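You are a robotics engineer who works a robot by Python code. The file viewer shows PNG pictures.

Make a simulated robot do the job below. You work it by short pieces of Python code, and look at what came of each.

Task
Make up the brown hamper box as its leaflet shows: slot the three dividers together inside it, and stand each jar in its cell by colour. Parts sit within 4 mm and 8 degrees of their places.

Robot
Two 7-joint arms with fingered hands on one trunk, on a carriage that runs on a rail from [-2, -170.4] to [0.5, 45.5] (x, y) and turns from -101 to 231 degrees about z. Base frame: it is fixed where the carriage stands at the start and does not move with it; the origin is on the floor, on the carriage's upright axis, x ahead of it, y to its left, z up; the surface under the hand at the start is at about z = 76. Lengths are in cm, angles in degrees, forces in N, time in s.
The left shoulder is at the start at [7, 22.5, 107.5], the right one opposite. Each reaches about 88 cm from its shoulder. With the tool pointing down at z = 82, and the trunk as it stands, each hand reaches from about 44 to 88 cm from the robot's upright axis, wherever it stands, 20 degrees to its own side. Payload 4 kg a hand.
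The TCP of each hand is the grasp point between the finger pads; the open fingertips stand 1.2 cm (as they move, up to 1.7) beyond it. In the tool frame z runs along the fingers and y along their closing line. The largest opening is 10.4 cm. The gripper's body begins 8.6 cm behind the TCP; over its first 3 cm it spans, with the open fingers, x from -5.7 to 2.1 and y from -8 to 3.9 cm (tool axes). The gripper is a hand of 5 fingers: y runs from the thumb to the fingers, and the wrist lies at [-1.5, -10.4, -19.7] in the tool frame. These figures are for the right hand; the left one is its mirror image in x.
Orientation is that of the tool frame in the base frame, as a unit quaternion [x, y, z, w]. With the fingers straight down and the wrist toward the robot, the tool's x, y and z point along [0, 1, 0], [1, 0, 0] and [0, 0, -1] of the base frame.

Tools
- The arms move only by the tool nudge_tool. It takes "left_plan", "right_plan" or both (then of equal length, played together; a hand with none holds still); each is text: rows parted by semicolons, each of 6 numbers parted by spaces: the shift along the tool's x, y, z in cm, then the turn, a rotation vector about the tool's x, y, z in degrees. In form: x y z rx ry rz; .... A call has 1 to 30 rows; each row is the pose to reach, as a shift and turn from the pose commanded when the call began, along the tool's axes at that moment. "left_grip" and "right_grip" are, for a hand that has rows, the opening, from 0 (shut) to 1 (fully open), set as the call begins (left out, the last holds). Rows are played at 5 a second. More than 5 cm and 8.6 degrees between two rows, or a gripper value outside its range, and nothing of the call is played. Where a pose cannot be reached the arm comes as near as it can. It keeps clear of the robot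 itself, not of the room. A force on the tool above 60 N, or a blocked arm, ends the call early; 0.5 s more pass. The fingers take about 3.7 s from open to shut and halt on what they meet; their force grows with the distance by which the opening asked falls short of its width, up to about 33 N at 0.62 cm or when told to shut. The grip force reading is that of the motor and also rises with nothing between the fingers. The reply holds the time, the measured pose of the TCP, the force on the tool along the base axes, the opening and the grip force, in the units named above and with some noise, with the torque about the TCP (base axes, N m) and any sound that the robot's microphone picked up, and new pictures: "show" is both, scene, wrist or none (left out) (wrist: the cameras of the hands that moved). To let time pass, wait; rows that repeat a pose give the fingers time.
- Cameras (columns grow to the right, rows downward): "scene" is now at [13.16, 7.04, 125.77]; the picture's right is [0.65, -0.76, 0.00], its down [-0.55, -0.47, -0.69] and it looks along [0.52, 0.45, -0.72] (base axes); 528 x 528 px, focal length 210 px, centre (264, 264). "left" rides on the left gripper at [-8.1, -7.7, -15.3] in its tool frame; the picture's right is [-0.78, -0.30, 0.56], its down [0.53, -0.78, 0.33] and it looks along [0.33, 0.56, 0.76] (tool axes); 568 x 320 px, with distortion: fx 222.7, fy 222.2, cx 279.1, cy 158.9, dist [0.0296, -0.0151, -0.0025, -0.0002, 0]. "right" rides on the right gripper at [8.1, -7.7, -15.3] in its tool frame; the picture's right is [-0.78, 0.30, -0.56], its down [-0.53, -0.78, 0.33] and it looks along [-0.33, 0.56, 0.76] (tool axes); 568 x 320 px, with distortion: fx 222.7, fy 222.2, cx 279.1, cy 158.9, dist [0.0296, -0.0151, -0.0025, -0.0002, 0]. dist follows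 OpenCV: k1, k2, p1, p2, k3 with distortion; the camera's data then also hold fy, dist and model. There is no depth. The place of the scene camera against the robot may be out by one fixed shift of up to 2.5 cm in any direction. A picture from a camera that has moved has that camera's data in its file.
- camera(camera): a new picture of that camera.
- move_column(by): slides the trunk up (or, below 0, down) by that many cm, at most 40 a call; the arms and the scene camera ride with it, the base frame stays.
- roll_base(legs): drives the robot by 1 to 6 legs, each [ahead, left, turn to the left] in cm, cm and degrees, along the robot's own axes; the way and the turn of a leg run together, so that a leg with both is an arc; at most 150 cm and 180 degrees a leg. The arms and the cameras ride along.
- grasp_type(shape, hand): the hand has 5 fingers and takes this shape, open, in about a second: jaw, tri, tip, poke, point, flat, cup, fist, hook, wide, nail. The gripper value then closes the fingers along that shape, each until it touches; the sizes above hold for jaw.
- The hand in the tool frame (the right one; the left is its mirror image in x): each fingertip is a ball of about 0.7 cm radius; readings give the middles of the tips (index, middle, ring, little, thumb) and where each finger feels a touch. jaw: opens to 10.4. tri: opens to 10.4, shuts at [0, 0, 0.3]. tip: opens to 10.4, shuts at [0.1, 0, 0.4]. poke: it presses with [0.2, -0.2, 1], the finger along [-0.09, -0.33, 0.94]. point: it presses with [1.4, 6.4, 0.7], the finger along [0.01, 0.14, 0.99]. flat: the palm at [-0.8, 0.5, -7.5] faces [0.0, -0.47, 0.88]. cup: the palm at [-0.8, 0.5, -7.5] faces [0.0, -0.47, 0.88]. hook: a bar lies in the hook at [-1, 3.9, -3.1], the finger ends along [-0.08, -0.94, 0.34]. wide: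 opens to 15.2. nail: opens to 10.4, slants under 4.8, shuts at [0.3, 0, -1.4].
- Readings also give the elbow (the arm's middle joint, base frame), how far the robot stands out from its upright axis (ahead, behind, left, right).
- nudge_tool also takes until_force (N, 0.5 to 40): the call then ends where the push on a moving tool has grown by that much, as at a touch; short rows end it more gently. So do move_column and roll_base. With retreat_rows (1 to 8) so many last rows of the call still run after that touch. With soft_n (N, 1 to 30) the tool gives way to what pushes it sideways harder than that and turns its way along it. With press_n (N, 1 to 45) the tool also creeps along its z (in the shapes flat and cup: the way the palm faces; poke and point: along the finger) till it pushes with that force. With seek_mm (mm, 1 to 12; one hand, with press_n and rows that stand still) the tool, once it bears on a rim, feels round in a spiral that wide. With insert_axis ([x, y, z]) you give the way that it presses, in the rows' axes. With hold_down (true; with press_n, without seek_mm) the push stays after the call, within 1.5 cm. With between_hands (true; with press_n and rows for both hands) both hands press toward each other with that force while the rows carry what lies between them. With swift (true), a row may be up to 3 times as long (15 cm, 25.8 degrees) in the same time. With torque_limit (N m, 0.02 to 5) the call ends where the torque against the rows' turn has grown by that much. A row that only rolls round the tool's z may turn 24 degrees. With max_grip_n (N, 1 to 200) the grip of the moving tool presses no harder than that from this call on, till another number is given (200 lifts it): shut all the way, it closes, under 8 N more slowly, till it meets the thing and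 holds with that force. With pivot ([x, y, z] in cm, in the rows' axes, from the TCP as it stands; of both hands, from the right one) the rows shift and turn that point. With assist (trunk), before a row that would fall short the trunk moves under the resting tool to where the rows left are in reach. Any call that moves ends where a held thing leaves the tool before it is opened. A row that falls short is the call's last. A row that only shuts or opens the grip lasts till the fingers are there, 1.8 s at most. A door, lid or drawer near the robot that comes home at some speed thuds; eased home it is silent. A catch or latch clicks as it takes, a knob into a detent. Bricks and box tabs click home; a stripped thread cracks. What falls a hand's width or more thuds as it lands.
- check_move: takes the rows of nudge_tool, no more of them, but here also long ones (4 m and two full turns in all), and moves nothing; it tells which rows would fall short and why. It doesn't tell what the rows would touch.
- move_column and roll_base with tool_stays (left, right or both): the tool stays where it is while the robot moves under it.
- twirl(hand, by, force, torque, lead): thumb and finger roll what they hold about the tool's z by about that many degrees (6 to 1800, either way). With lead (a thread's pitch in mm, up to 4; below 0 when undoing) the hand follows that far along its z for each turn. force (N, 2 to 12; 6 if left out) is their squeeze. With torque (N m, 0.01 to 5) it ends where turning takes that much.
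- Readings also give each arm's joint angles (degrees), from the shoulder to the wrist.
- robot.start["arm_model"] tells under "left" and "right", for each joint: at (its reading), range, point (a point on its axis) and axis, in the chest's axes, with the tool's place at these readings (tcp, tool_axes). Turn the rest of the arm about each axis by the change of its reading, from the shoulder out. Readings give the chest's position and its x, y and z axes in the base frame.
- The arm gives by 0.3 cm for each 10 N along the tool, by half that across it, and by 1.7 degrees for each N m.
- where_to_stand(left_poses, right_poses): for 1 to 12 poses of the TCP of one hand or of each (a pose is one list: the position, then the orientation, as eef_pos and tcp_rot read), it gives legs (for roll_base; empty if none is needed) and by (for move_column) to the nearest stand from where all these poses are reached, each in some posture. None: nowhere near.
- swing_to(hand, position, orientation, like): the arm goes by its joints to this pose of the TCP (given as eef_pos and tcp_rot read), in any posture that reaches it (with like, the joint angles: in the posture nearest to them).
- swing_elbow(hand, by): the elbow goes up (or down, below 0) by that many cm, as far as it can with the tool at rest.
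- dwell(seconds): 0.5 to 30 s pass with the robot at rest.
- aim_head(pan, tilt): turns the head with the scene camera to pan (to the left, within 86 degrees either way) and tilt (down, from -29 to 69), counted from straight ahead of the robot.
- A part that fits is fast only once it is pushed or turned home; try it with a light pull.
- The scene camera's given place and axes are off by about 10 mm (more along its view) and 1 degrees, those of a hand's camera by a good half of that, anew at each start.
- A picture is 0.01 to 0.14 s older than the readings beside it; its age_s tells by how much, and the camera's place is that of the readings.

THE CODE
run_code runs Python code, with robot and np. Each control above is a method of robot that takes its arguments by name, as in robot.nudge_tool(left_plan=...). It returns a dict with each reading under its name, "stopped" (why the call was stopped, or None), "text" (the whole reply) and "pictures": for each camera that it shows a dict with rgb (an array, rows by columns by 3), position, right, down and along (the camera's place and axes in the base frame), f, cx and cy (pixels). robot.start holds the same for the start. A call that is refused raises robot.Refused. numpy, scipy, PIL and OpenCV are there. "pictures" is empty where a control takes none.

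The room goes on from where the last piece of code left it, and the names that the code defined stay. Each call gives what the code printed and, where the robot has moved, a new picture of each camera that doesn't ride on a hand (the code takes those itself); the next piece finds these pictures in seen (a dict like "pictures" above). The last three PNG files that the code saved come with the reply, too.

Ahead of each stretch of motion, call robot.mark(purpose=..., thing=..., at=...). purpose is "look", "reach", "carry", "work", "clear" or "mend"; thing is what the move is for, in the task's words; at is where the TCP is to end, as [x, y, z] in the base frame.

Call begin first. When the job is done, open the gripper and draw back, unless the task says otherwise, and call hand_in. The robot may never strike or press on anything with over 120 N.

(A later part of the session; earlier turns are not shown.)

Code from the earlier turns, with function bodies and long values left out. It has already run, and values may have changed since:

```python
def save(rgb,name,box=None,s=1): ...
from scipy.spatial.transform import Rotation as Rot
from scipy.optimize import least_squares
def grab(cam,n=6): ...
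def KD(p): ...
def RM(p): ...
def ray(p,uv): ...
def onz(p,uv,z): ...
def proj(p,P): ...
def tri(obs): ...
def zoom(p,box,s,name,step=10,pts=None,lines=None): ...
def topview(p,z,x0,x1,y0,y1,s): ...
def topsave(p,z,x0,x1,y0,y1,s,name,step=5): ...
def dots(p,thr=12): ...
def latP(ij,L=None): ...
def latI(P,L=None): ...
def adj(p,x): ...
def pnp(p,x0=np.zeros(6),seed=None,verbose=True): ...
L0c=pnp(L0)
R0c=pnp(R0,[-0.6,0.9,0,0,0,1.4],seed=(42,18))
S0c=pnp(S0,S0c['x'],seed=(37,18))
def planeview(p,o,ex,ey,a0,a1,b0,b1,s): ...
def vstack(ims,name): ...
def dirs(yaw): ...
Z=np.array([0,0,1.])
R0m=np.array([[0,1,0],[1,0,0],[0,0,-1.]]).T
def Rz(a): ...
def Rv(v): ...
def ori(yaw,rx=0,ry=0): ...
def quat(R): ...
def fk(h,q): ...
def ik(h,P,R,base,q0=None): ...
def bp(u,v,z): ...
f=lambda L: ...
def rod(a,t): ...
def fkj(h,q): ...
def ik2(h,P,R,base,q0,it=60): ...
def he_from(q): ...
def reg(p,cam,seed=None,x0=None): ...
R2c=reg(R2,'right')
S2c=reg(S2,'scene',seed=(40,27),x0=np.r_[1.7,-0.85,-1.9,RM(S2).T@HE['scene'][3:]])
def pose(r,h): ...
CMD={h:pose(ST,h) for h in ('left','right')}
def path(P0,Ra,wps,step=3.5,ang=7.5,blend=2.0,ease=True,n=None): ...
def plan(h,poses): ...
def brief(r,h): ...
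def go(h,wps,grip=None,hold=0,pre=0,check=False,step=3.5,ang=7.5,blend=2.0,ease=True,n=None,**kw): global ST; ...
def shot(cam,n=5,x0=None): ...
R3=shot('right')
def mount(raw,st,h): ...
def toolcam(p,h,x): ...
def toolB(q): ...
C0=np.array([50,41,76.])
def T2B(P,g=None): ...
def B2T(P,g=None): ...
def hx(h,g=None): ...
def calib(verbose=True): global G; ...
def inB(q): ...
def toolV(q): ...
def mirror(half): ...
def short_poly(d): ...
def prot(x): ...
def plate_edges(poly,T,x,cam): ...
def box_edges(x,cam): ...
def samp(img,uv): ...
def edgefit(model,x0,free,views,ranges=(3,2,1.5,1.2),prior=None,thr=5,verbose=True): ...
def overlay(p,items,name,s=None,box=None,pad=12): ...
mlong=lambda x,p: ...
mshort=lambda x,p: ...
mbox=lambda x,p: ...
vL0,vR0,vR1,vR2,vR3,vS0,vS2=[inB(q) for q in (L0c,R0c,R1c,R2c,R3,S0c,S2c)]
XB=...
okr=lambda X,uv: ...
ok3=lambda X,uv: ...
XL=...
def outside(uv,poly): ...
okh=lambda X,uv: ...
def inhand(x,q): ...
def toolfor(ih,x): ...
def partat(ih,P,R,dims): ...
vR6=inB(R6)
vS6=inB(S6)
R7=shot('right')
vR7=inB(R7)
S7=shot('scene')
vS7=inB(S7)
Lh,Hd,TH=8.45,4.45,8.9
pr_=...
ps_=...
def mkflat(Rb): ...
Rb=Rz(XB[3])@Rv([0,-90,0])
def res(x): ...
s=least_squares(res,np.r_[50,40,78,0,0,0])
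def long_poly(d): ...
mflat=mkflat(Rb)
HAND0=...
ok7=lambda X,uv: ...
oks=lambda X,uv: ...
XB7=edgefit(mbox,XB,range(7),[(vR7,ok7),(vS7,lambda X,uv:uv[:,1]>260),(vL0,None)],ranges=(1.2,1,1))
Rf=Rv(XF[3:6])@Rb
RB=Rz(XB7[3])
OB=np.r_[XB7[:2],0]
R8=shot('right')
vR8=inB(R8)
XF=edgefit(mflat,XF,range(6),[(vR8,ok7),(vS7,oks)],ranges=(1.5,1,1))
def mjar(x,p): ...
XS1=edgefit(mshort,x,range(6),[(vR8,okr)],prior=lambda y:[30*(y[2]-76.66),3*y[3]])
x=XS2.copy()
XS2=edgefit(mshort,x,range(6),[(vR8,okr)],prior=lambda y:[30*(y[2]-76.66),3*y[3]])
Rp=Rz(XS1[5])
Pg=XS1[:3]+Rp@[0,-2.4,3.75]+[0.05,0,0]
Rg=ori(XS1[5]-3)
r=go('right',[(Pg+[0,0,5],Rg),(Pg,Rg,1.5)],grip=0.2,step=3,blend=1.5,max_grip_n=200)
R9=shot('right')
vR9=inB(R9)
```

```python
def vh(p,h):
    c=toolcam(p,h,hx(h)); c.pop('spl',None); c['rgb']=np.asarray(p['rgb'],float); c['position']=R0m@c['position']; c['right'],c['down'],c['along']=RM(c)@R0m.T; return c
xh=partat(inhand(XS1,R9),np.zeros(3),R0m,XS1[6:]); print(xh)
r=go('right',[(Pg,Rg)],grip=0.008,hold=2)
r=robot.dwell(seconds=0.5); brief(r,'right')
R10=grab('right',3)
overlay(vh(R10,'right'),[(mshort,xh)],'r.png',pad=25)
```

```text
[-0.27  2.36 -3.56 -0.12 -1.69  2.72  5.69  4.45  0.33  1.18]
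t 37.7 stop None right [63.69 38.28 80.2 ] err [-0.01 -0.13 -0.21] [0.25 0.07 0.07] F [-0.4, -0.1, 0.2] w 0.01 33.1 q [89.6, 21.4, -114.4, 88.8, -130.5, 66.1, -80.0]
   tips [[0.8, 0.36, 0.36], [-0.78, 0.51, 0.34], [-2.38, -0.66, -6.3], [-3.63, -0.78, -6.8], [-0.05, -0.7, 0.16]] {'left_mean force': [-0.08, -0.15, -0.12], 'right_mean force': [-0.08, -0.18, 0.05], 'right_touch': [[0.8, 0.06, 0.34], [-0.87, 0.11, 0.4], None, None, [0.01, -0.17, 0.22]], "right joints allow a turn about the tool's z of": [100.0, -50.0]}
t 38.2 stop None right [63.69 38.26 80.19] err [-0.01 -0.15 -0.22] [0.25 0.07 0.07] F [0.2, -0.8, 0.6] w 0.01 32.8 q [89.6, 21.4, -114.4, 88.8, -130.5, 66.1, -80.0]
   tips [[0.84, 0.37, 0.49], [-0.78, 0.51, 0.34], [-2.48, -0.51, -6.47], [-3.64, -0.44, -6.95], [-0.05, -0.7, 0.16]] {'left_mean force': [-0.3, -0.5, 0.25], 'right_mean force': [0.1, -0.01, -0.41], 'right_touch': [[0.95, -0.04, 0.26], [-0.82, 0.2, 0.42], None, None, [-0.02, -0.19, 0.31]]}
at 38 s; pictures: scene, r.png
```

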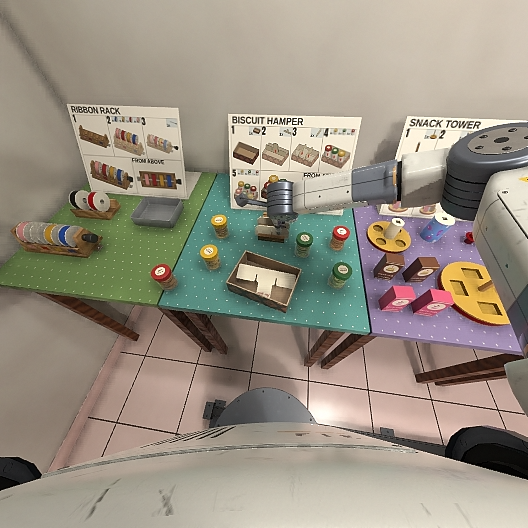

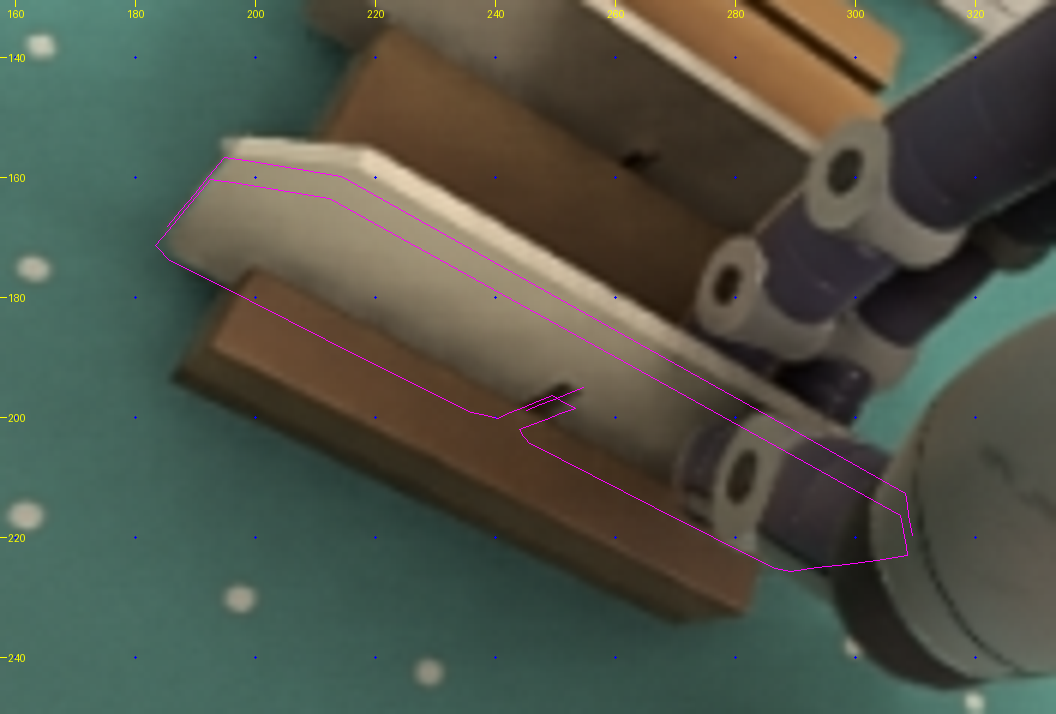

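```python
def track(xh,model,h='right',ok=None,ranges=(3,2,1.2,1),n=2):
    v=vh(grab(h,n),h); x=edgefit(model,xh,range(6),[(v,ok)],ranges=ranges,verbose=False); return x,v
okt=lambda X,uv:okh(X,uv)&((X[:,2]>-2.0)|(X[:,1]>7.2))
xh[4]+=6; xh[2]+=0.1
xh,v=track(xh,mshort,ok=okt); print(xh)
robot.mark(purpose="mend",thing="short divider (trying the pinch in its rack)",at=(Pg+[0,0,0.7]).tolist())
r=go('right',[(Pg+[0,0,0.7],Rg,0.4)])
for i in range(5):
    xh,v=track(xh,mshort,ok=okt); print(r['time'],xh[:6],r['right_gripper_force'],np.array(r['right_fingertips'])[[0,1,2,4]].ravel())
    if i==0: overlay(v,[(mshort,xh)],'a.png',pad=25)
    if i<4: r=robot.dwell(seconds=1)
overlay(v,[(mshort,xh)],'r.png',pad=25)
```

```text
[-0.27  2.35 -3.59  0.88  4.73  2.67  5.69  4.45  0.33  1.18]
t 39.0 stop None right [63.62 38.39 81.14] err [-0.08 -0.02  0.03] [0.25 0.07 0.07] F [0.2, 0.2, -0.5] w 0.01 32.7 q [90.3, 21.7, -114.0, 89.4, -129.8, 66.6, -80.4]
   tips [[0.81, 0.49, 0.36], [-0.78, 0.51, 0.34], [-2.48, -0.51, -6.47], [-3.64, -0.51, -7.11], [0.0, -0.66, 0.17]] {'right_touch': [[0.74, 0.08, 0.34], [-0.75, 0.04, 0.4], None, None, [-0.03, -0.27, 0.3]], "right joints allow a turn about the tool's z of": [100.0, -50.0]}
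39.0 [-0.28  2.32 -3.5   0.78  5.93  1.38] 32.7 [ 0.81  0.49  0.36 -0.78  0.51  0.34 -2.48 -0.51 -6.47  0.   -0.66  0.17]
40.0 [-0.29  2.32 -3.55  0.84  6.07  1.61] 32.4 [ 0.79  0.35  0.36 -0.78  0.51  0.34 -2.48 -0.51 -6.47 -0.02 -0.69  0.13]
41.0 [-0.29  2.32 -3.54  0.84  5.93  1.6 ] 33.4 [ 0.79  0.35  0.36 -0.78  0.51  0.34 -2.48 -0.51 -6.47 -0.02 -0.69  0.13]
42.0 [-0.29  2.37 -3.56  1.17  5.94  1.81] 33.3 [ 1.01  0.38  0.4  -0.78  0.51  0.34 -2.48 -0.51 -6.47 -0.02 -0.69  0.13]
43.0 [-0.28  2.36 -3.58  1.03  5.99  1.73] 33.2 [ 1.01  0.38  0.4  -0.78  0.51  0.34 -2.48 -0.51 -6.47 -0.02 -0.69  0.13]
at 43 s; pictures: scene, a.png, r.png
```

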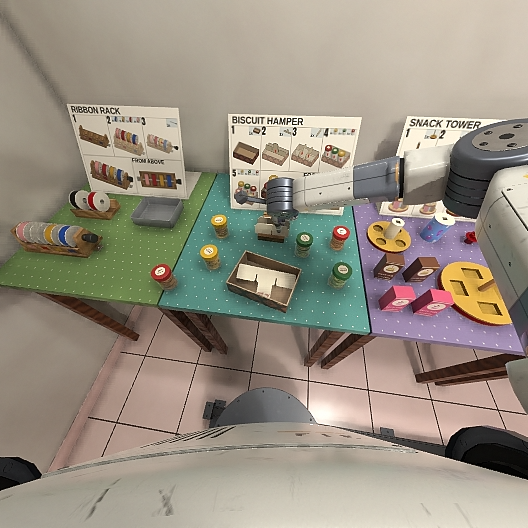

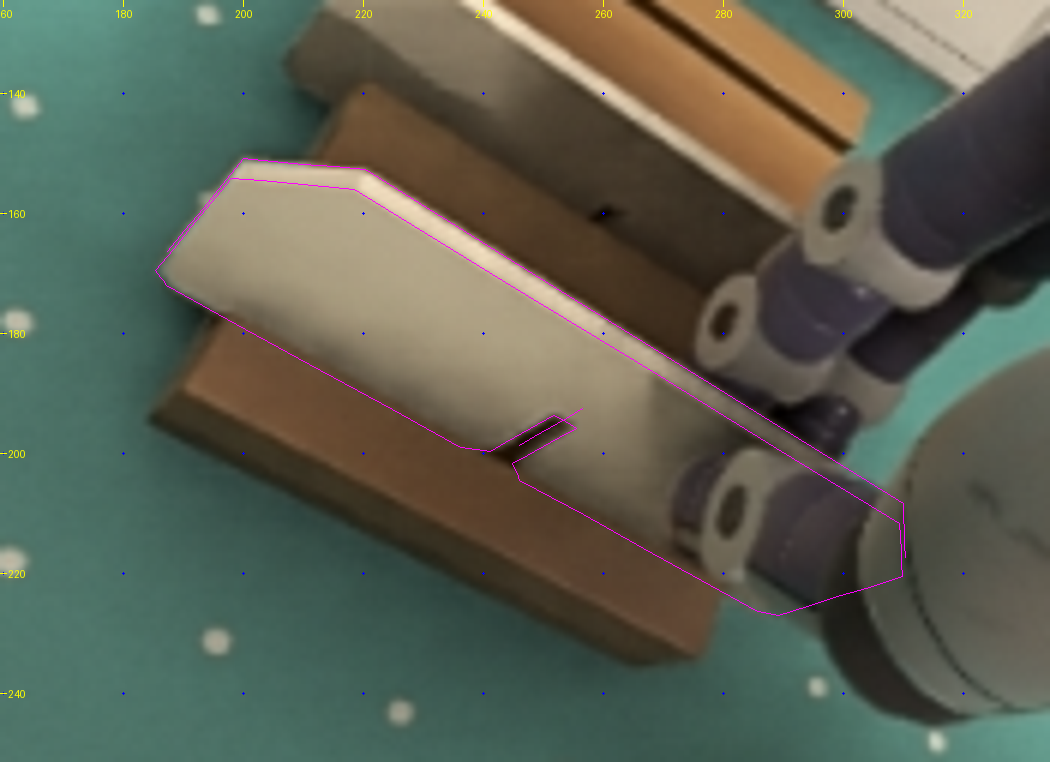

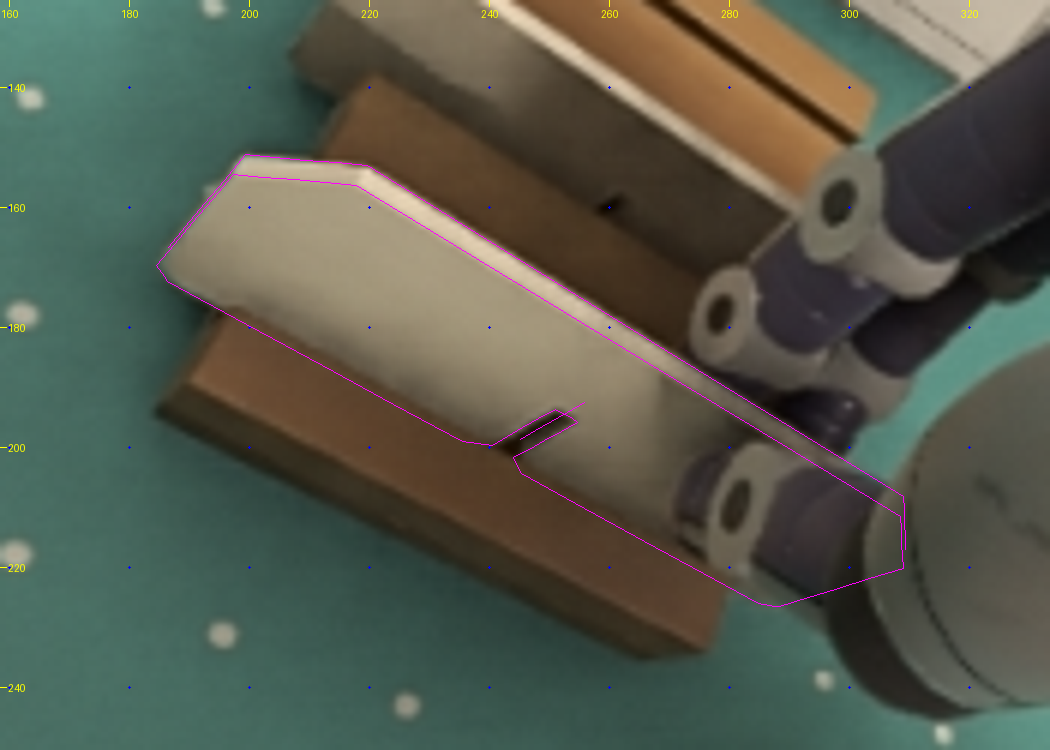

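```python
XH_short=xh.copy()
robot.mark(purpose="mend",thing="short divider (back in its rack)",at=Pg.tolist())
r=go('right',[(Pg,Rg,0.4)])
r=go('right',[(Pg,Rg)],grip=0.2)
R11=shot('right'); vR11=inB(R11)
XS1=edgefit(mshort,XS1,range(6),[(vR11,lambda X,uv:okr(X,uv)&(uv[:,0]<285)&(uv[:,1]<212))],prior=lambda y:[30*(y[2]-76.66),3*y[3]])
overlay(vR11,[(mshort,XS1),(mshort,XS2)],'r.png',pad=25)
calib()
tc=toolcam(R3,'right',hx('right'))
def onx(uv,x):
    d=ray(tc,uv); return tc['position']+d*(x-tc['position'][0])/d[0]
print('3.1',onx((285.3,159),1.6),onx((303.7,141.5),1.7),onx((274.7,233),0.7),'mcp',onx((309,245),0),onx((316,262),0))
print('10.4',onx((296.5,141.5),1.3),onx((309.7,137),1.5),onx((264.7,261.5),0.7),'mcp',onx((303,249),0),onx((311,267),0))
print('shut',onx((278.5,178),1.6),onx((298,158.5),1.7),onx((281,210),0.7),'ringPIP',onx((338,179),-1.9))
```

```text
t 43.6 stop None right [63.73 38.41 80.59] err [0.03 0.   0.18] [0.25 0.07 0.07] F [0.5, 0.5, 1.2] w 0.01 33.1 q [89.7, 21.5, -114.3, 89.1, -130.4, 66.4, -80.0]
   tips [[1.01, 0.38, 0.4], [-0.78, 0.51, 0.34], [-2.48, -0.51, -6.47], [-3.64, -0.51, -7.11], [-0.02, -0.69, 0.13]] {'right_touch': [[1.07, 0.0, 0.43], [-0.89, 0.15, 0.41], None, None, [0.0, -0.25, 0.3]], "right joints allow a turn about the tool's z of": [100.0, -50.0]}
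t 45.0 stop None right [63.49 38.42 80.44] err [-0.21  0.01  0.03] [0.25 0.07 0.07] F [0.3, -0.2, -0.2] w 2.01 0.1 q [89.6, 21.5, -114.3, 89.1, -130.5, 66.3, -79.9]
   tips [[0.85, 1.76, 0.38], [-0.89, 1.8, 0.37], [-2.48, -0.7, -5.82], [-3.72, -0.78, -6.42], [-0.07, -1.92, 0.25]] {'left_mean force': [-0.09, -0.02, -0.12], 'right_mean force': [0.31, -0.09, 0.23], "right joints allow a turn about the tool's z of": [100.0, -50.0]}
pnp [-1.14  0.91  0.04 -0.12 -0.25  1.31] n 36 36 rms 0.174
   pred [-1.17  0.99  0.1  -0.09 -0.29  1.34]
fit [63.38 40.83 76.66  0.01  2.35 -3.58  5.69  4.45  0.33  1.18] sd [0.06 0.01 0.01 0.1  0.77 0.09] [(143, 0.09)]
scale 1.0160 [-0.73  0.62 -0.39 -0.05] R [ 0.54 -0.38 -0.38 -0.27 -0.15 -0.62] L [ 0.16  0.3  -0.62  0.16 -0.27  0.66]
sd 0.0014 [0.07 0.07 0.07 0.12 0.07 0.07 0.11 0.03 0.03 0.08 0.07 0.07 0.11 0.05
 0.05 0.09]
[[ 0.04 -0.04  0.1  -0.06 -0.04 -0.07]
 [-0.02 -0.14  0.06  0.03  0.04  0.08]
 [ 0.11 -0.01  0.05  0.02 -0.04  0.05]
 [-0.02 -0.12  0.03 -0.06  0.06 -0.05]
 [-0.04 -0.   -0.08 -0.    0.04 -0.02]
 [ 0.08  0.05  0.12 -0.02  0.06  0.06]
 [-0.04 -0.01  0.01 -0.05 -0.04  0.08]
 [-0.14  0.06 -0.05  0.03 -0.06  0.07]
 [-0.12  0.07 -0.04  0.01 -0.1   0.05]
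 [ 0.08  0.03 -0.01 -0.02  0.03 -0.07]
 [ 0.08  0.03 -0.02 -0.02  0.03 -0.07]
 [-0.05 -0.02 -0.07  0.01  0.04 -0.01]
 [ 0.08  0.03 -0.01 -0.02  0.03 -0.07]
 [-0.04  0.07 -0.02  0.08 -0.04 -0.02]
 [-0.01 -0.   -0.08  0.04  0.01 -0.04]]
3.1 [ 1.6   3.43 -0.68] [ 1.7   4.22 -3.08] [ 0.7  -3.19 -1.42] mcp [ 0.   -3.9  -4.63] [ 0.   -4.88 -5.54]
10.4 [ 1.3   5.64 -1.03] [ 1.5   4.69 -3.46] [ 0.7  -5.18 -1.32] mcp [ 0.   -4.13 -4.15] [ 0.   -5.15 -5.22]
shut [ 1.6   1.33 -0.72] [ 1.7   2.38 -3.06] [ 0.7  -1.32 -1.25] ringPIP [-1.9   2.35 -3.97]
at 45 s; pictures: scene, r.png
```

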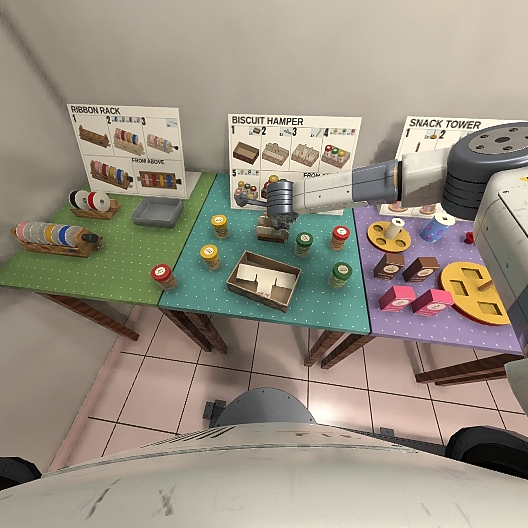

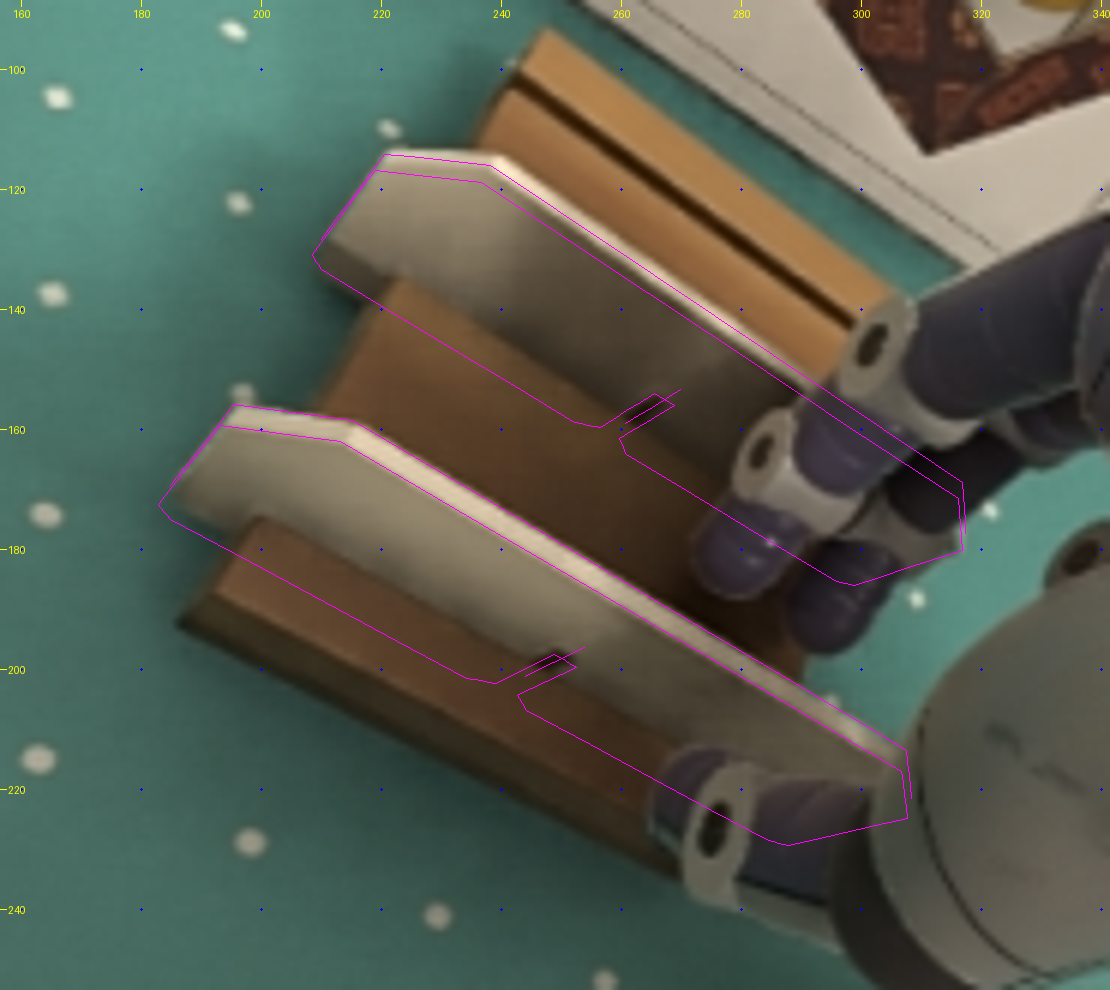

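```python
print('mid DIP/PIP shut',onx((303,186),-0.7),onx((327,165),-0.5),'open2',onx((308,175),-0.7),onx((332,158),-0.5))
vL0,vR0,vR2,vR3,vS0,vS2,vR7,vS7,vR8=[inB(q) for q in (L0c,R0c,R2c,R3,S0c,S2c,R7,S7,R8)]
XF=edgefit(mflat,XF,range(6),[(vR8,ok7),(vS7,oks)],ranges=(2,1.5,1,1))
XB=edgefit(mbox,XB7+[0,0,0.1,0,0,0,0,0],range(7),[(vR7,ok7),(vS7,lambda X,uv:uv[:,1]>260),(vL0,None)],ranges=(1.2,1,1))
Rf=Rv(XF[3:6])@Rb; RB=Rz(XB[3]); OB=np.r_[XB[:2],0]; ZT=T2B(C0)[2]; ZF=XB[2]-4.6; print('table',ZT,'floor',ZF)
def chain(pts,rs): return [np.r_[a+(b-a)*t,ra+(rb-ra)*t] for a,b,ra,rb in zip(np.array(pts[:-1]),np.array(pts[1:]),rs[:-1],rs[1:]) for t in np.linspace(0,1,5)]
def handmodel(w):
    I=lambda v:np.interp(w,[0,3.1,5.3,10.4],v); t=w/2+0.75
    return dict(index=chain([(0.85,t,0.4),(0.95,I([1.6,3.43,4.35,5.64]),-0.8),(1.05,I([2.6,4.22,4.75,4.7]),-3.2),(1.2,3,-7.5)],[.7,.75,.8,1.1]),
      middle=chain([(-0.85,t,0.4),(-0.8,I([1.9,3.7,4.7,6.65]),-0.5),(-0.7,I([3.4,5,5.7,6.4]),-3.0),(-0.7,3,-8)],[.7,.75,.8,1.1]),
      thumb=chain([(0,-t,0.3),(0,-I([1.4,3.2,4.0,5.2]),-1.35),(0,-I([3,4,4.3,4.3]),-4)],[.7,.85,.8])+chain([(0,-I([3,4.1,4.4,4.4]),-5.1),(0,-3,-9.5)],[1.3,1.7]),
      ring=chain([(-2.5,-0.6,-5.6),(-2.5,0.3,-4),(-2.6,2.35,-3.9),(-2.6,3,-8)],[.7,.75,.8,1.1])+chain([(-3.7,-0.8,-6.1),(-4.1,2,-4.6),(-4.6,2.5,-8.5)],[.7,.8,1.1]))
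def dbox(P,lo,hi): return np.linalg.norm(np.maximum(0,np.maximum(np.array(lo)-P,P-np.array(hi))),axis=1)
def clear_box(P,R,w,h='right',extra={}):
    out={}
    for k,S in handmodel(w).items():
        S=np.array(S); Q=S[:,:3]*([1,1,1] if h=='right' else [-1,1,1]); Q=(P+Q@R.T-OB)@RB
        d={'far':dbox(Q,(5.7,-8.8,70),(6.03,8.8,XB[2])),'near':dbox(Q,(-6.03,-8.8,70),(-5.7,8.8,XB[2])),'L':dbox(Q,(-6,8.5,70),(6,8.83,XB[2])),'R':dbox(Q,(-6,-8.83,70),(6,-8.5,XB[2])),'floor':Q[:,2]-ZF}
        for n_,f in extra.items(): d[n_]=f(Q)
        d={a:(b-S[:,3]).min() for a,b in d.items()}; a=min(d,key=d.get); out[k]=(a,round(float(d[a]),2))
    return out
for s_ in (5.5,6.0):
  for zp in (0.1,-0.3):
    for tilt in (-4,0,4):
      for yw in (0,-8):
        R=np.c_[Rf[:,1],-Rf[:,2],-Rf[:,0]]@Rv([0,0,yw])@Rv([tilt,0,0]); P=XF[:3]+Rf@[0,s_,2.3]-R@[0,0,zp]
        print(s_,zp,tilt,yw,clear_box(P,R,5.3))
BASE=(0.35,35.46,114.5,10.2)
for psi,a in [(-40,55),(-55,50),(-65,45),(-45,40),(-55,35)]:
    Rh_=Rz(psi)@Rv([0,-a,0]); o=np.array([50,42,94.])-Rh_@[0,0,8]
    Rr=np.c_[Rh_[:,1],-Rh_[:,2],-Rh_[:,0]]; Pr=o+Rh_@[0,5.8,2.2]; Rl=Rh_@Rv([0,-4,0])@R0m; Pl=o+Rh_@[0,0,8]
    print(psi,a,ik2('right',Pr,Rr,BASE,[96.7,14.8,-105.9,117.4,-117.7,99,-47.4]),ik2('left',Pl,Rl,BASE,[30,60,-50,120,50,-60,30]))
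```

```text
mid DIP/PIP shut [-0.7   1.77 -1.14] [-0.5   2.85 -3.98] open2 [-0.7   2.86 -1.43] [-0.5   3.39 -4.4 ]
fit [ 49.03  40.4   78.8    6.12 -15.19  13.62   8.44   4.44   0.34   2.02
   8.84   2.87   0.15   0.35   0.5    2.15   0.25] sd [0.01 0.01 0.03 0.16 0.23 0.05] [(251, 0.1), (88, 0.1)]
fit [ 45.43  40.95  80.99 -16.38   5.7    8.49   0.33   4.6 ] sd [0.   0.   0.01 0.02 0.   0.   0.  ] [(545, 0.1), (191, 0.1), (455, 0.1)]
table 75.95348004293966 floor 76.39098367198663
5.5 0.1 -4 0 {'index': ('L', 0.93), 'middle': ('far', 0.49), 'thumb': ('near', 0.09), 'ring': ('far', 3.63)}
5.5 0.1 -4 -8 {'index': ('L', 0.43), 'middle': ('far', 0.59), 'thumb': ('near', 0.2), 'ring': ('far', 3.49)}
5.5 0.1 0 0 {'index': ('L', 0.84), 'middle': ('far', 0.3), 'thumb': ('near', 0.3), 'ring': ('far', 3.33)}
5.5 0.1 0 -8 {'index': ('L', 0.31), 'middle': ('far', 0.45), 'thumb': ('near', 0.46), 'ring': ('far', 3.21)}
5.5 0.1 4 0 {'index': ('L', 0.76), 'middle': ('far', 0.12), 'thumb': ('near', 0.57), 'ring': ('far', 3.03)}
5.5 0.1 4 -8 {'index': ('L', 0.22), 'middle': ('far', 0.25), 'thumb': ('near', 0.73), 'ring': ('far', 2.92)}
5.5 -0.3 -4 0 {'index': ('L', 0.82), 'middle': ('far', 0.34), 'thumb': ('near', -0.01), 'ring': ('far', 3.37)}
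5.5 -0.3 -4 -8 {'index': ('L', 0.3), 'middle': ('far', 0.48), 'thumb': ('near', -0.01), 'ring': ('far', 3.21)}
5.5 -0.3 0 0 {'index': ('L', 0.75), 'middle': ('far', 0.18), 'thumb': ('near', 0.3), 'ring': ('far', 3.08)}
5.5 -0.3 0 -8 {'index': ('L', 0.22), 'middle': ('far', 0.3), 'thumb': ('near', 0.43), 'ring': ('far', 2.94)}
5.5 -0.3 4 0 {'index': ('L', 0.69), 'middle': ('far', -0.05), 'thumb': ('near', 0.51), 'ring': ('far', 2.8)}
5.5 -0.3 4 -8 {'index': ('L', 0.15), 'middle': ('far', 0.12), 'thumb': ('near', 0.67), 'ring': ('far', 2.67)}
6.0 0.1 -4 0 {'index': ('L', 0.45), 'middle': ('far', 0.62), 'thumb': ('near', -0.03), 'ring': ('far', 3.78)}
6.0 0.1 -4 -8 {'index': ('L', -0.03), 'middle': ('far', 0.73), 'thumb': ('near', 0.14), 'ring': ('far', 3.64)}
6.0 0.1 0 0 {'index': ('L', 0.37), 'middle': ('far', 0.45), 'thumb': ('near', 0.21), 'ring': ('far', 3.48)}
6.0 0.1 0 -8 {'index': ('L', -0.13), 'middle': ('far', 0.6), 'thumb': ('near', 0.36), 'ring': ('far', 3.35)}
6.0 0.1 4 0 {'index': ('L', 0.28), 'middle': ('far', 0.25), 'thumb': ('near', 0.45), 'ring': ('far', 3.18)}
6.0 0.1 4 -8 {'index': ('L', -0.26), 'middle': ('far', 0.38), 'thumb': ('near', 0.62), 'ring': ('far', 3.07)}
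6.0 -0.3 -4 0 {'index': ('L', 0.35), 'middle': ('far', 0.48), 'thumb': ('near', -0.1), 'ring': ('far', 3.51)}
6.0 -0.3 -4 -8 {'index': ('L', -0.17), 'middle': ('far', 0.61), 'thumb': ('near', 0.0), 'ring': ('far', 3.36)}
6.0 -0.3 0 0 {'index': ('L', 0.28), 'middle': ('far', 0.3), 'thumb': ('near', 0.2), 'ring': ('far', 3.23)}
6.0 -0.3 0 -8 {'index': ('L', -0.26), 'middle': ('far', 0.43), 'thumb': ('near', 0.35), 'ring': ('far', 3.09)}
6.0 -0.3 4 0 {'index': ('L', 0.21), 'middle': ('far', 0.09), 'thumb': ('near', 0.41), 'ring': ('far', 2.94)}
6.0 -0.3 4 -8 {'index': ('L', -0.33), 'middle': ('far', 0.27), 'thumb': ('near', 0.56), 'ring': ('far', 2.81)}
-40 55 (array([  95.84,   18.18, -102.1 ,   77.6 ,  -84.2 ,   81.86,  -71.29]), np.float64(1.5651487281715964e-14), np.float64(33.14323139898789), array([ 39.79, -31.25,   2.93])) (array([ 21.04,  35.57, -46.63, 120.57,   6.06, -10.88,  33.8 ]), np.float64(2.8249988313840006e-13), np.float64(23.433432616506494), array([ 18.52,  41.09, -26.12]))
-55 50 (array([  94.2 ,   23.69, -100.58,   81.52,  -82.26,   80.2 ,  -58.11]), np.float64(5.386442899336676e-14), np.float64(34.795852007092364), array([ 38.87, -34.36,   1.97])) (array([ 53.83,  47.74, -77.91, 113.89,  55.8 ,   5.34,   6.24]), np.float64(1.7594595495250158e-09), np.float64(30.11178739740798), array([ 26.88,  46.35, -14.02]))
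-65 45 (array([ 91.73,  28.56, -98.14,  85.51, -81.8 ,  77.53, -49.14]), np.float64(8.730314899536127e-15), np.float64(37.468979013084194), array([ 37.81, -37.01,   0.64])) (array([ 33.05,  35.14, -42.88, 108.11, 104.82, -34.08, -52.72]), np.float64(9.736058773976932e-12), np.float64(35.892797949377766), array([ 23.82,  40.95, -23.17]))
-45 40 (array([ 89.98,  22.22, -97.58,  74.04, -75.26,  79.13, -75.13]), np.float64(2.392823565727824e-14), np.float64(35.872261736795735), array([ 39.23, -33.52,  -0.28])) (array([ 38.57,  41.26, -56.45, 122.07,  32.05, -24.93,  23.49]), np.float64(1.47029739905257e-11), np.float64(21.93183647245131), array([ 24.49,  43.67, -20.16]))
-55 35 (array([ 87.16,  27.25, -94.84,  78.23, -74.63,  75.86, -66.66]), np.float64(2.2986096713778302e-14), np.float64(39.14397741167937), array([ 38.09, -36.3 ,  -1.71])) (array([ 48.1 ,  43.02, -61.23, 116.73,  66.6 , -24.61,  -4.2 ]), np.float64(1.0451094400645745e-10), np.float64(27.27053809588905), array([ 27.04,  44.41, -16.69]))
at 45 s; pictures: none, as the robot has not moved
```

```python
Rg=np.c_[Rf[:,1],-Rf[:,2],-Rf[:,0]]@Rv([3,0,0]); Pg=XF[:3]+Rf@[0,5.7,2.25]-Rg@[0,0,-0.25]
ap=(Rf[:,0]+Z); ap/=np.linalg.norm(ap)
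P0,Ra=CMD['right']
W=[(P0+[0,0,5],Ra,2),(Pg+6.5*ap+[1,0,0],Rg),(Pg+2.5*ap,Rg,1.5)]
go('right',W,check=True,step=3,blend=1.5)
robot.mark(purpose="mend",thing="long divider (fallen in the box)",at=Pg.tolist())
r=go('right',W,grip=0.52,step=3,blend=1.5)
R12=shot('right'); vR12=inB(R12); print(toolV(R12)[0],CMD['right'][0])
overlay(vR12,[(mflat,XF),(mbox,XB)],'r.png',pad=25)
```

```text
13 every row is in reach
right fingertips at the last pose, as now bent (base frame): [[48.5, 46.9, 81.4], [48.5, 45.1, 81.1], [44.8, 42.8, 86.3], [44.5, 41.6, 86.7], [44.9, 46.2, 80.6]]
t 48.2 stop None right [46.67 46.   81.23] err [-0.07 -0.04 -0.1 ] [ 0.03 -0.08  0.04] F [-0.1, -1.2, 0.6] w 5.35 0.0 q [85.9, 10.8, -116.9, 115.5, -150.1, 90.9, -46.6]
   tips [[0.89, 3.41, 0.38], [-0.92, 3.42, 0.38], [-2.5, -0.68, -5.63], [-3.74, -0.79, -6.16], [0.07, -3.45, 0.33]] {"right joints allow a turn about the tool's z of": [300.0, -30.0]}
pnp [-0.93  0.56  0.06 -0.34 -0.43  1.32] n 72 72 rms 0.135
   pred [-1.18  0.87 -0.08 -0.37 -0.43  1.22]
[46.79 46.11 81.23] [46.74 46.04 81.33]
at 48 s; pictures: scene, r.png
```

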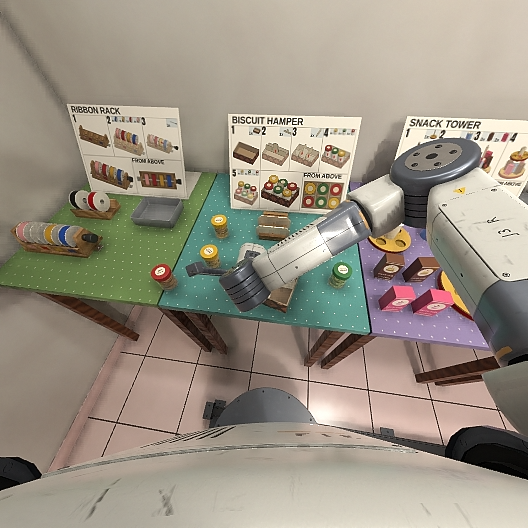

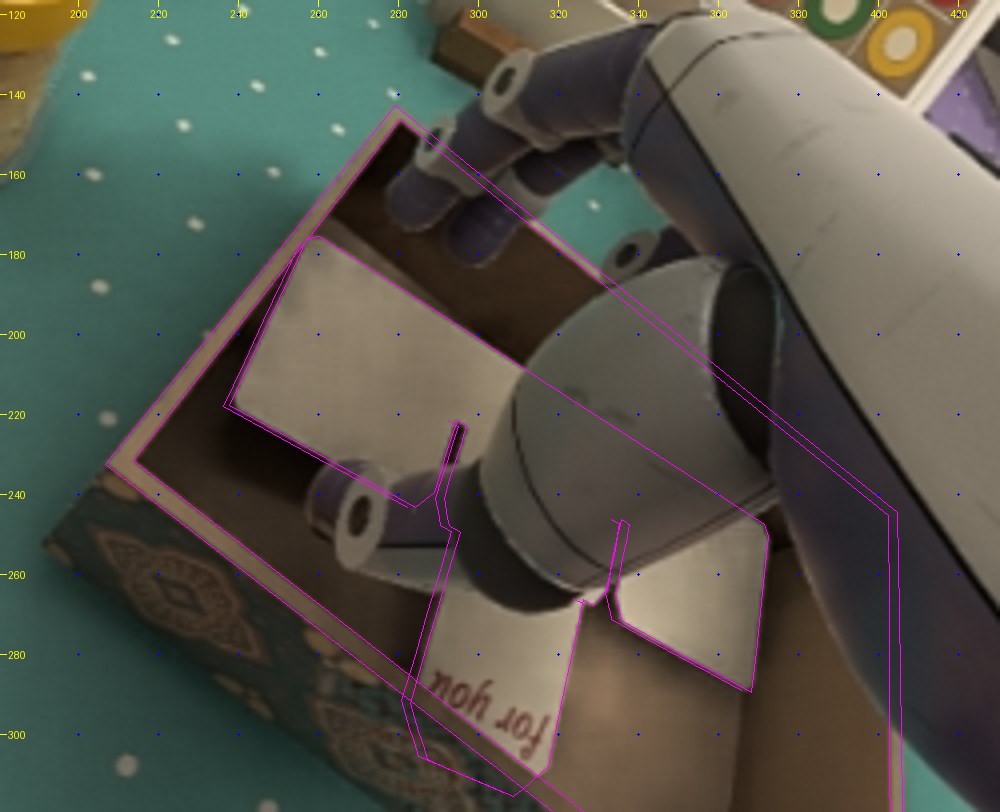

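```python
r=go('right',[(Pg,Rg,0.5)],until_force=4)
if not r['stopped']:
    r=go('right',[(Pg,Rg)],grip=0.32,hold=2)
R13=shot('right'); vR13=inB(R13); print(toolV(R13)[0],CMD['right'][0])
overlay(vR13,[(mflat,XF),(mbox,XB)],'r.png',pad=25)
```

```text
t 49.8 stop None right [47.09 46.22 78.83] err [ 0.03  0.01 -0.02] [ 0.11 -0.16  0.05] F [-0.5, -0.3, 0.1] w 5.35 0.1 q [83.6, 9.9, -118.9, 112.5, -152.6, 89.2, -45.8]
   tips [[0.89, 3.41, 0.38], [-0.92, 3.42, 0.38], [-2.5, -0.68, -5.63], [-3.74, -0.79, -6.16], [0.07, -3.45, 0.33]] {"right joints allow a turn about the tool's z of": [300.0, -30.0]}
t 51.6 stop None right [47.1  46.2  78.83] err [ 0.04 -0.01 -0.02] [0.03 0.08 0.06] F [0.1, 0.0, 0.5] w 2.54 1.7 q [83.6, 9.9, -118.9, 112.5, -152.6, 89.2, -45.8]
   tips [[0.82, 2.1, 0.37], [-0.93, 2.07, 0.3], [-2.52, -0.59, -6.34], [-3.62, -0.61, -6.79], [0.02, -1.96, 0.29]] {'left_mean force': [0.03, 0.09, 0.02], 'right_mean force': [-0.08, -0.17, -0.13], "right joints allow a turn about the tool's z of": [300.0, -30.0]}
pnp [-1.01  0.65  0.09 -0.2  -0.34  1.27] n 56 56 rms 0.13
   pred [-0.93  0.56  0.06 -0.34 -0.43  1.32]
[47.11 46.28 78.79] [47.06 46.21 78.85]
at 52 s; pictures: scene, r.png
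```

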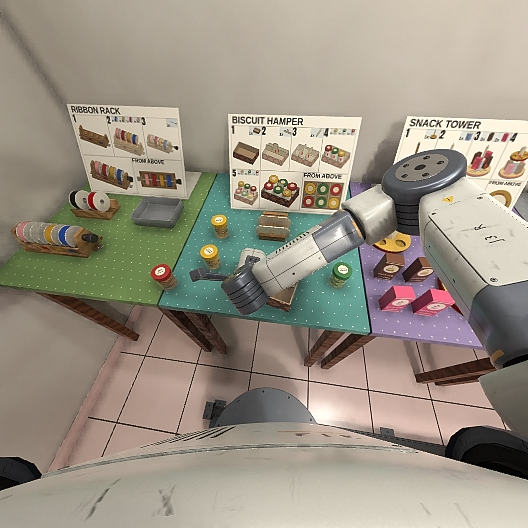

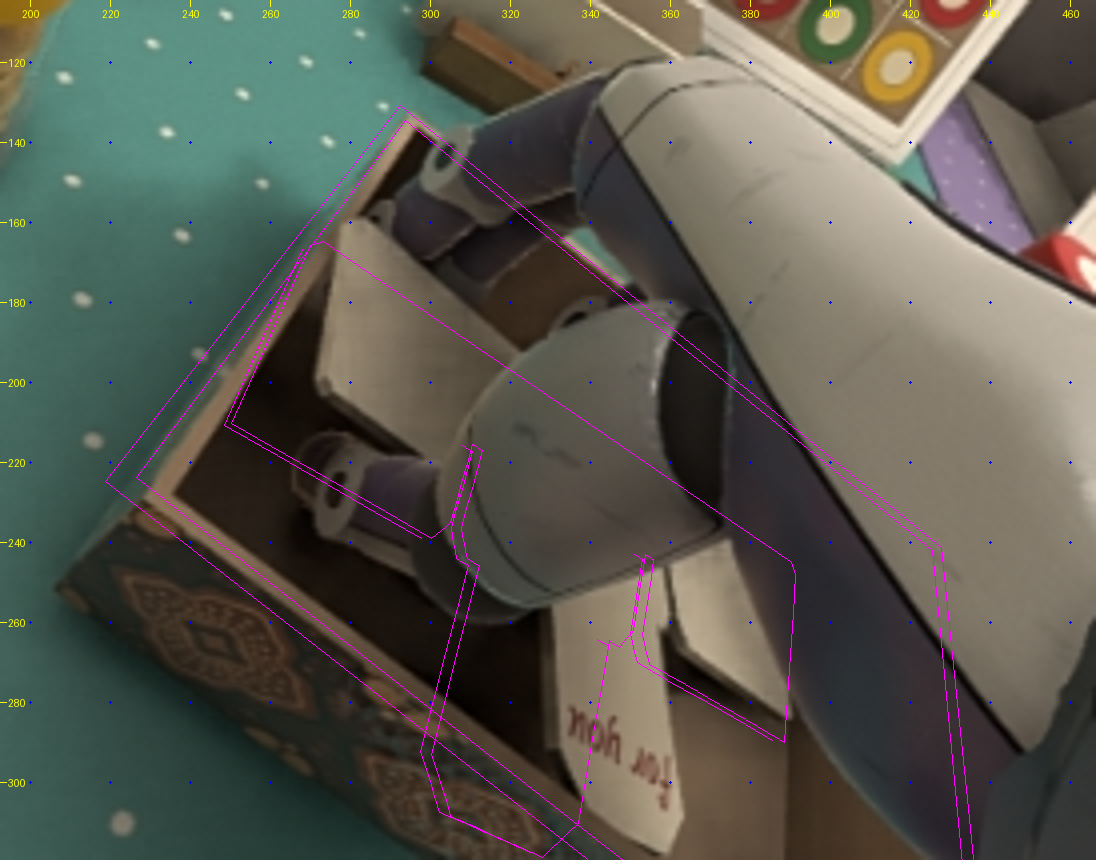

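```python
r=robot.dwell(seconds=0.5); ST=r; brief(r,'right')
R14=shot('right'); vR14=inB(R14)
zoom(R14,(215,125,410,320),6,'r.png')
L14=shot('left'); vL14=inB(L14); zoom(L14,(470,0,568,110),8,'l.png')
```

```text
t 52.1 stop None right [47.1  46.2  78.83] err [ 0.04 -0.01 -0.02] [0.03 0.08 0.06] F [-0.4, 0.3, -0.5] w 3.16 0.1 q [83.6, 9.9, -118.9, 112.5, -152.6, 89.2, -45.8]
   tips [[0.74, 2.21, 0.38], [-0.87, 2.31, 0.39], [-2.47, -0.63, -5.91], [-3.59, -0.75, -6.48], [0.02, -2.27, 0.34]] {'left_mean force': [0.1, 0.04, -0.1], 'right_mean force': [0.43, 0.05, -0.03]}
pnp [-1.01  0.65  0.1  -0.2  -0.35  1.27] n 54 54 rms 0.115
   pred [-1.01  0.65  0.09 -0.2  -0.34  1.27]
pnp [-0.45 -0.31 -0.18 -0.29  0.14  0.06] n 85 85 rms 0.126
   pred [-0.45 -0.32 -0.17 -0.28  0.15  0.06]
at 52 s; pictures: scene, r.png, l.png
```

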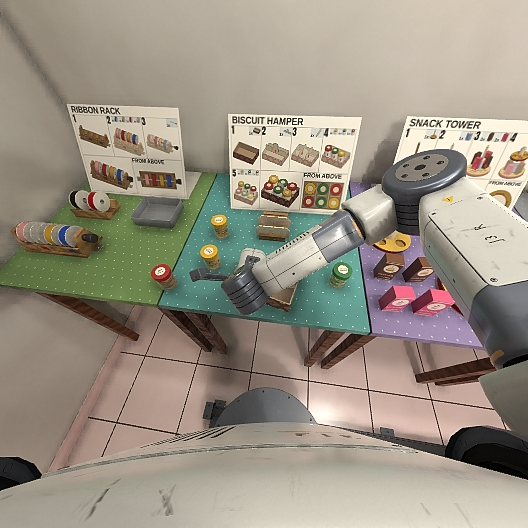

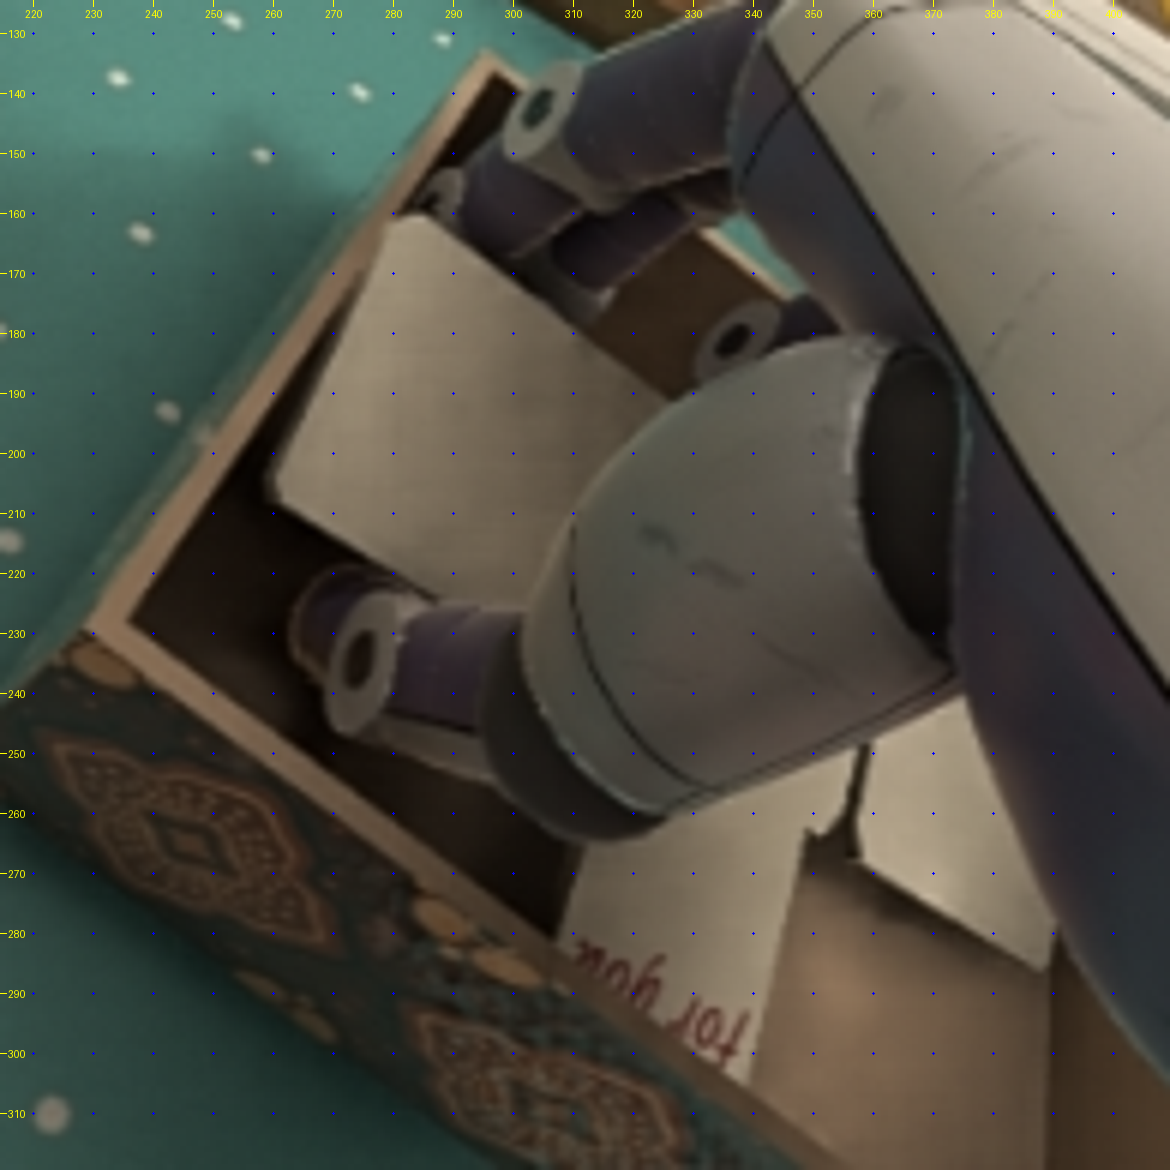

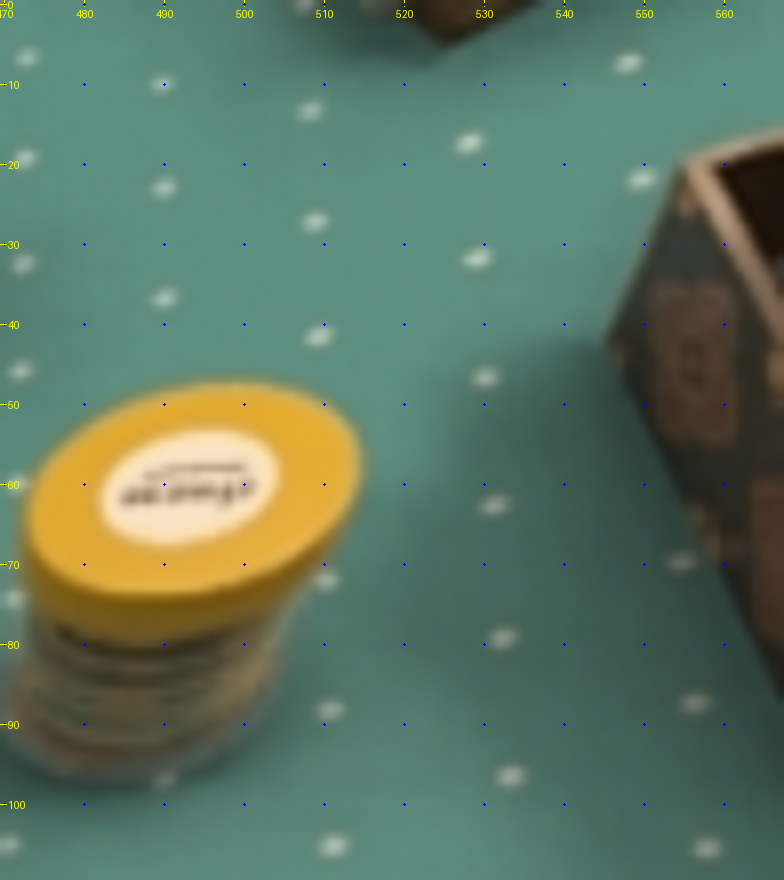

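```python
HAND3=[(262,228),(266,218),(282,221),(300,225),(310,205),(328,190),(312,180),(284,160),(290,148),(305,132),(345,115),(568,100),(568,320),(400,320),(386,276),(374,242),(330,260),(315,268),(295,256),(270,249)]
ok3=lambda X,uv:outside(uv,HAND3)
NEAR=[(228,226),(236,225),(362,320),(220,320)]
def fitflat(view,prs,x0,ok):
    def res(x):
        R=Rv(x[3:6])@Rb
        return np.concatenate([proj(view,x[:3]+R@[0.16,s,h])-uv for (s,h),uv in prs])
    s=least_squares(res,x0[:6]); print(s.x,s.fun)
    return edgefit(mflat,np.r_[s.x,x0[6:]],range(6),[(view,ok)],ranges=(2,1.5,1))
def showflat(XF,q):
    Rf=Rv(XF[3:6])@Rb; P,R=toolV(q)
    for nm,(a,h) in dict(LB=(8.43,0),LT=(8.43,4.45),RB=(-8.43,0),RT=(-8.43,4.45),tabR=(-2,8.1),idx=(6.55,0),mid=(4.85,0),th=(5.7,4.45)).items():
        X=XF[:3]+Rf@[0,a,h]; print(nm,RB.T@(X-OB),R.T@(X-P))
XB14=edgefit(mbox,XB+[-0.1,-0.4,0,3,0,0,0,0],[0,1,3],[(vR14,ok3),(vL14,None)],ranges=(5,3,2,1.2,1))
XB=XB14; RB=Rz(XB[3]); OB=np.r_[XB[:2],0]
XF14=fitflat(vR14,[((8.44,0),(280,158.5)),((8.44,4.44),(258.8,206.5)),((-8.44,4.44),(388.5,286)),((-3.4,4.44),(357.3,267.5)),((-2,4.44),(349,263))],XF,lambda X,uv:ok3(X,uv)&outside(uv,NEAR))
showflat(XF14,R14)
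XF13=fitflat(vR13,[((8.44,0),(278.5,156.5)),((8.44,4.44),(273,201)),((-8.44,4.44),(390,284)),((-3.4,4.44),(361.5,263.5)),((-2,8.05),(363,308)),((2,8.05),(333.5,291.5))],XF,lambda X,uv:ok3(X,uv)&outside(uv,NEAR))
showflat(XF13,R13)
overlay(vR14,[(mflat,XF14),(mbox,XB)],'r.png',pad=15);overlay(vR13,[(mflat,XF13),(mbox,XB)],'a.png',pad=15)
```

```text
fit [ 45.32  40.52  80.99 -14.98   5.7    8.49   0.33   4.6 ] sd [0.   0.   0.03] [(303, 0.12), (28, 0.17)]
[ 49.15  40.24  79.4    9.42 -17.54  14.26] [-0.09 -0.21  0.13  0.42 -0.16  0.5   0.62  0.3  -0.53 -1.03]
fit [ 49.1   40.12  79.64   8.34 -20.99  13.59   8.44   4.44   0.34   2.02
   8.84   2.87   0.15   0.35   0.5    2.15   0.25] sd [0.02 0.02 0.02 0.14 0.14 0.08] [(202, 0.19)]
LB [ 1.7   8.6  81.31] [ 2.5   2.42 -1.74]
LT [-2.43  7.84 79.85] [ 2.52 -1.98 -1.1 ]
RB [ 5.8  -7.41 77.97] [-14.34   2.45  -0.81]
RT [ 1.67 -8.17 76.51] [-14.31  -1.95  -0.17]
tabR [-3.29 -2.68 76.59] [-7.87 -5.58  0.01]
idx [ 2.16  6.81 80.94] [ 0.62  2.42 -1.64]
mid [ 2.57  5.2  80.6 ] [-1.08  2.43 -1.54]
th [-1.77  5.25 79.31] [-0.2  -1.98 -0.95]
[49.23 40.7  78.84 17.85  2.65 18.37] [-0.11 -0.07 -0.24 -0.06 -1.18 -0.7   1.73  1.65  0.26 -0.42 -0.4  -0.27]
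fit [49.02 40.82 79.21 17.46  2.06 17.58  8.44  4.44  0.34  2.02  8.84  2.87
  0.15  0.35  0.5   2.15  0.25] sd [0.01 0.02 0.02 0.09 0.08 0.09] [(240, 0.19)]
LB [ 1.32  9.01 81.67] [ 3.03  2.2  -2.08]
LT [-2.92  7.72 82.  ] [ 2.83 -2.08 -3.29]
RB [ 5.68 -6.52 76.75] [-13.63   2.28   0.51]
RT [ 1.43 -7.81 77.08] [-13.83  -2.    -0.7 ]
tabR [-3.71 -2.95 79.23] [-7.65 -5.54 -2.68]
idx [ 1.81  7.28 81.12] [ 1.18  2.21 -1.79]
mid [ 2.25  5.71 80.63] [-0.5   2.22 -1.53]
th [-2.22  5.2  81.2 ] [ 0.13 -2.06 -2.87]
at 52 s; pictures: r.png, a.png
```

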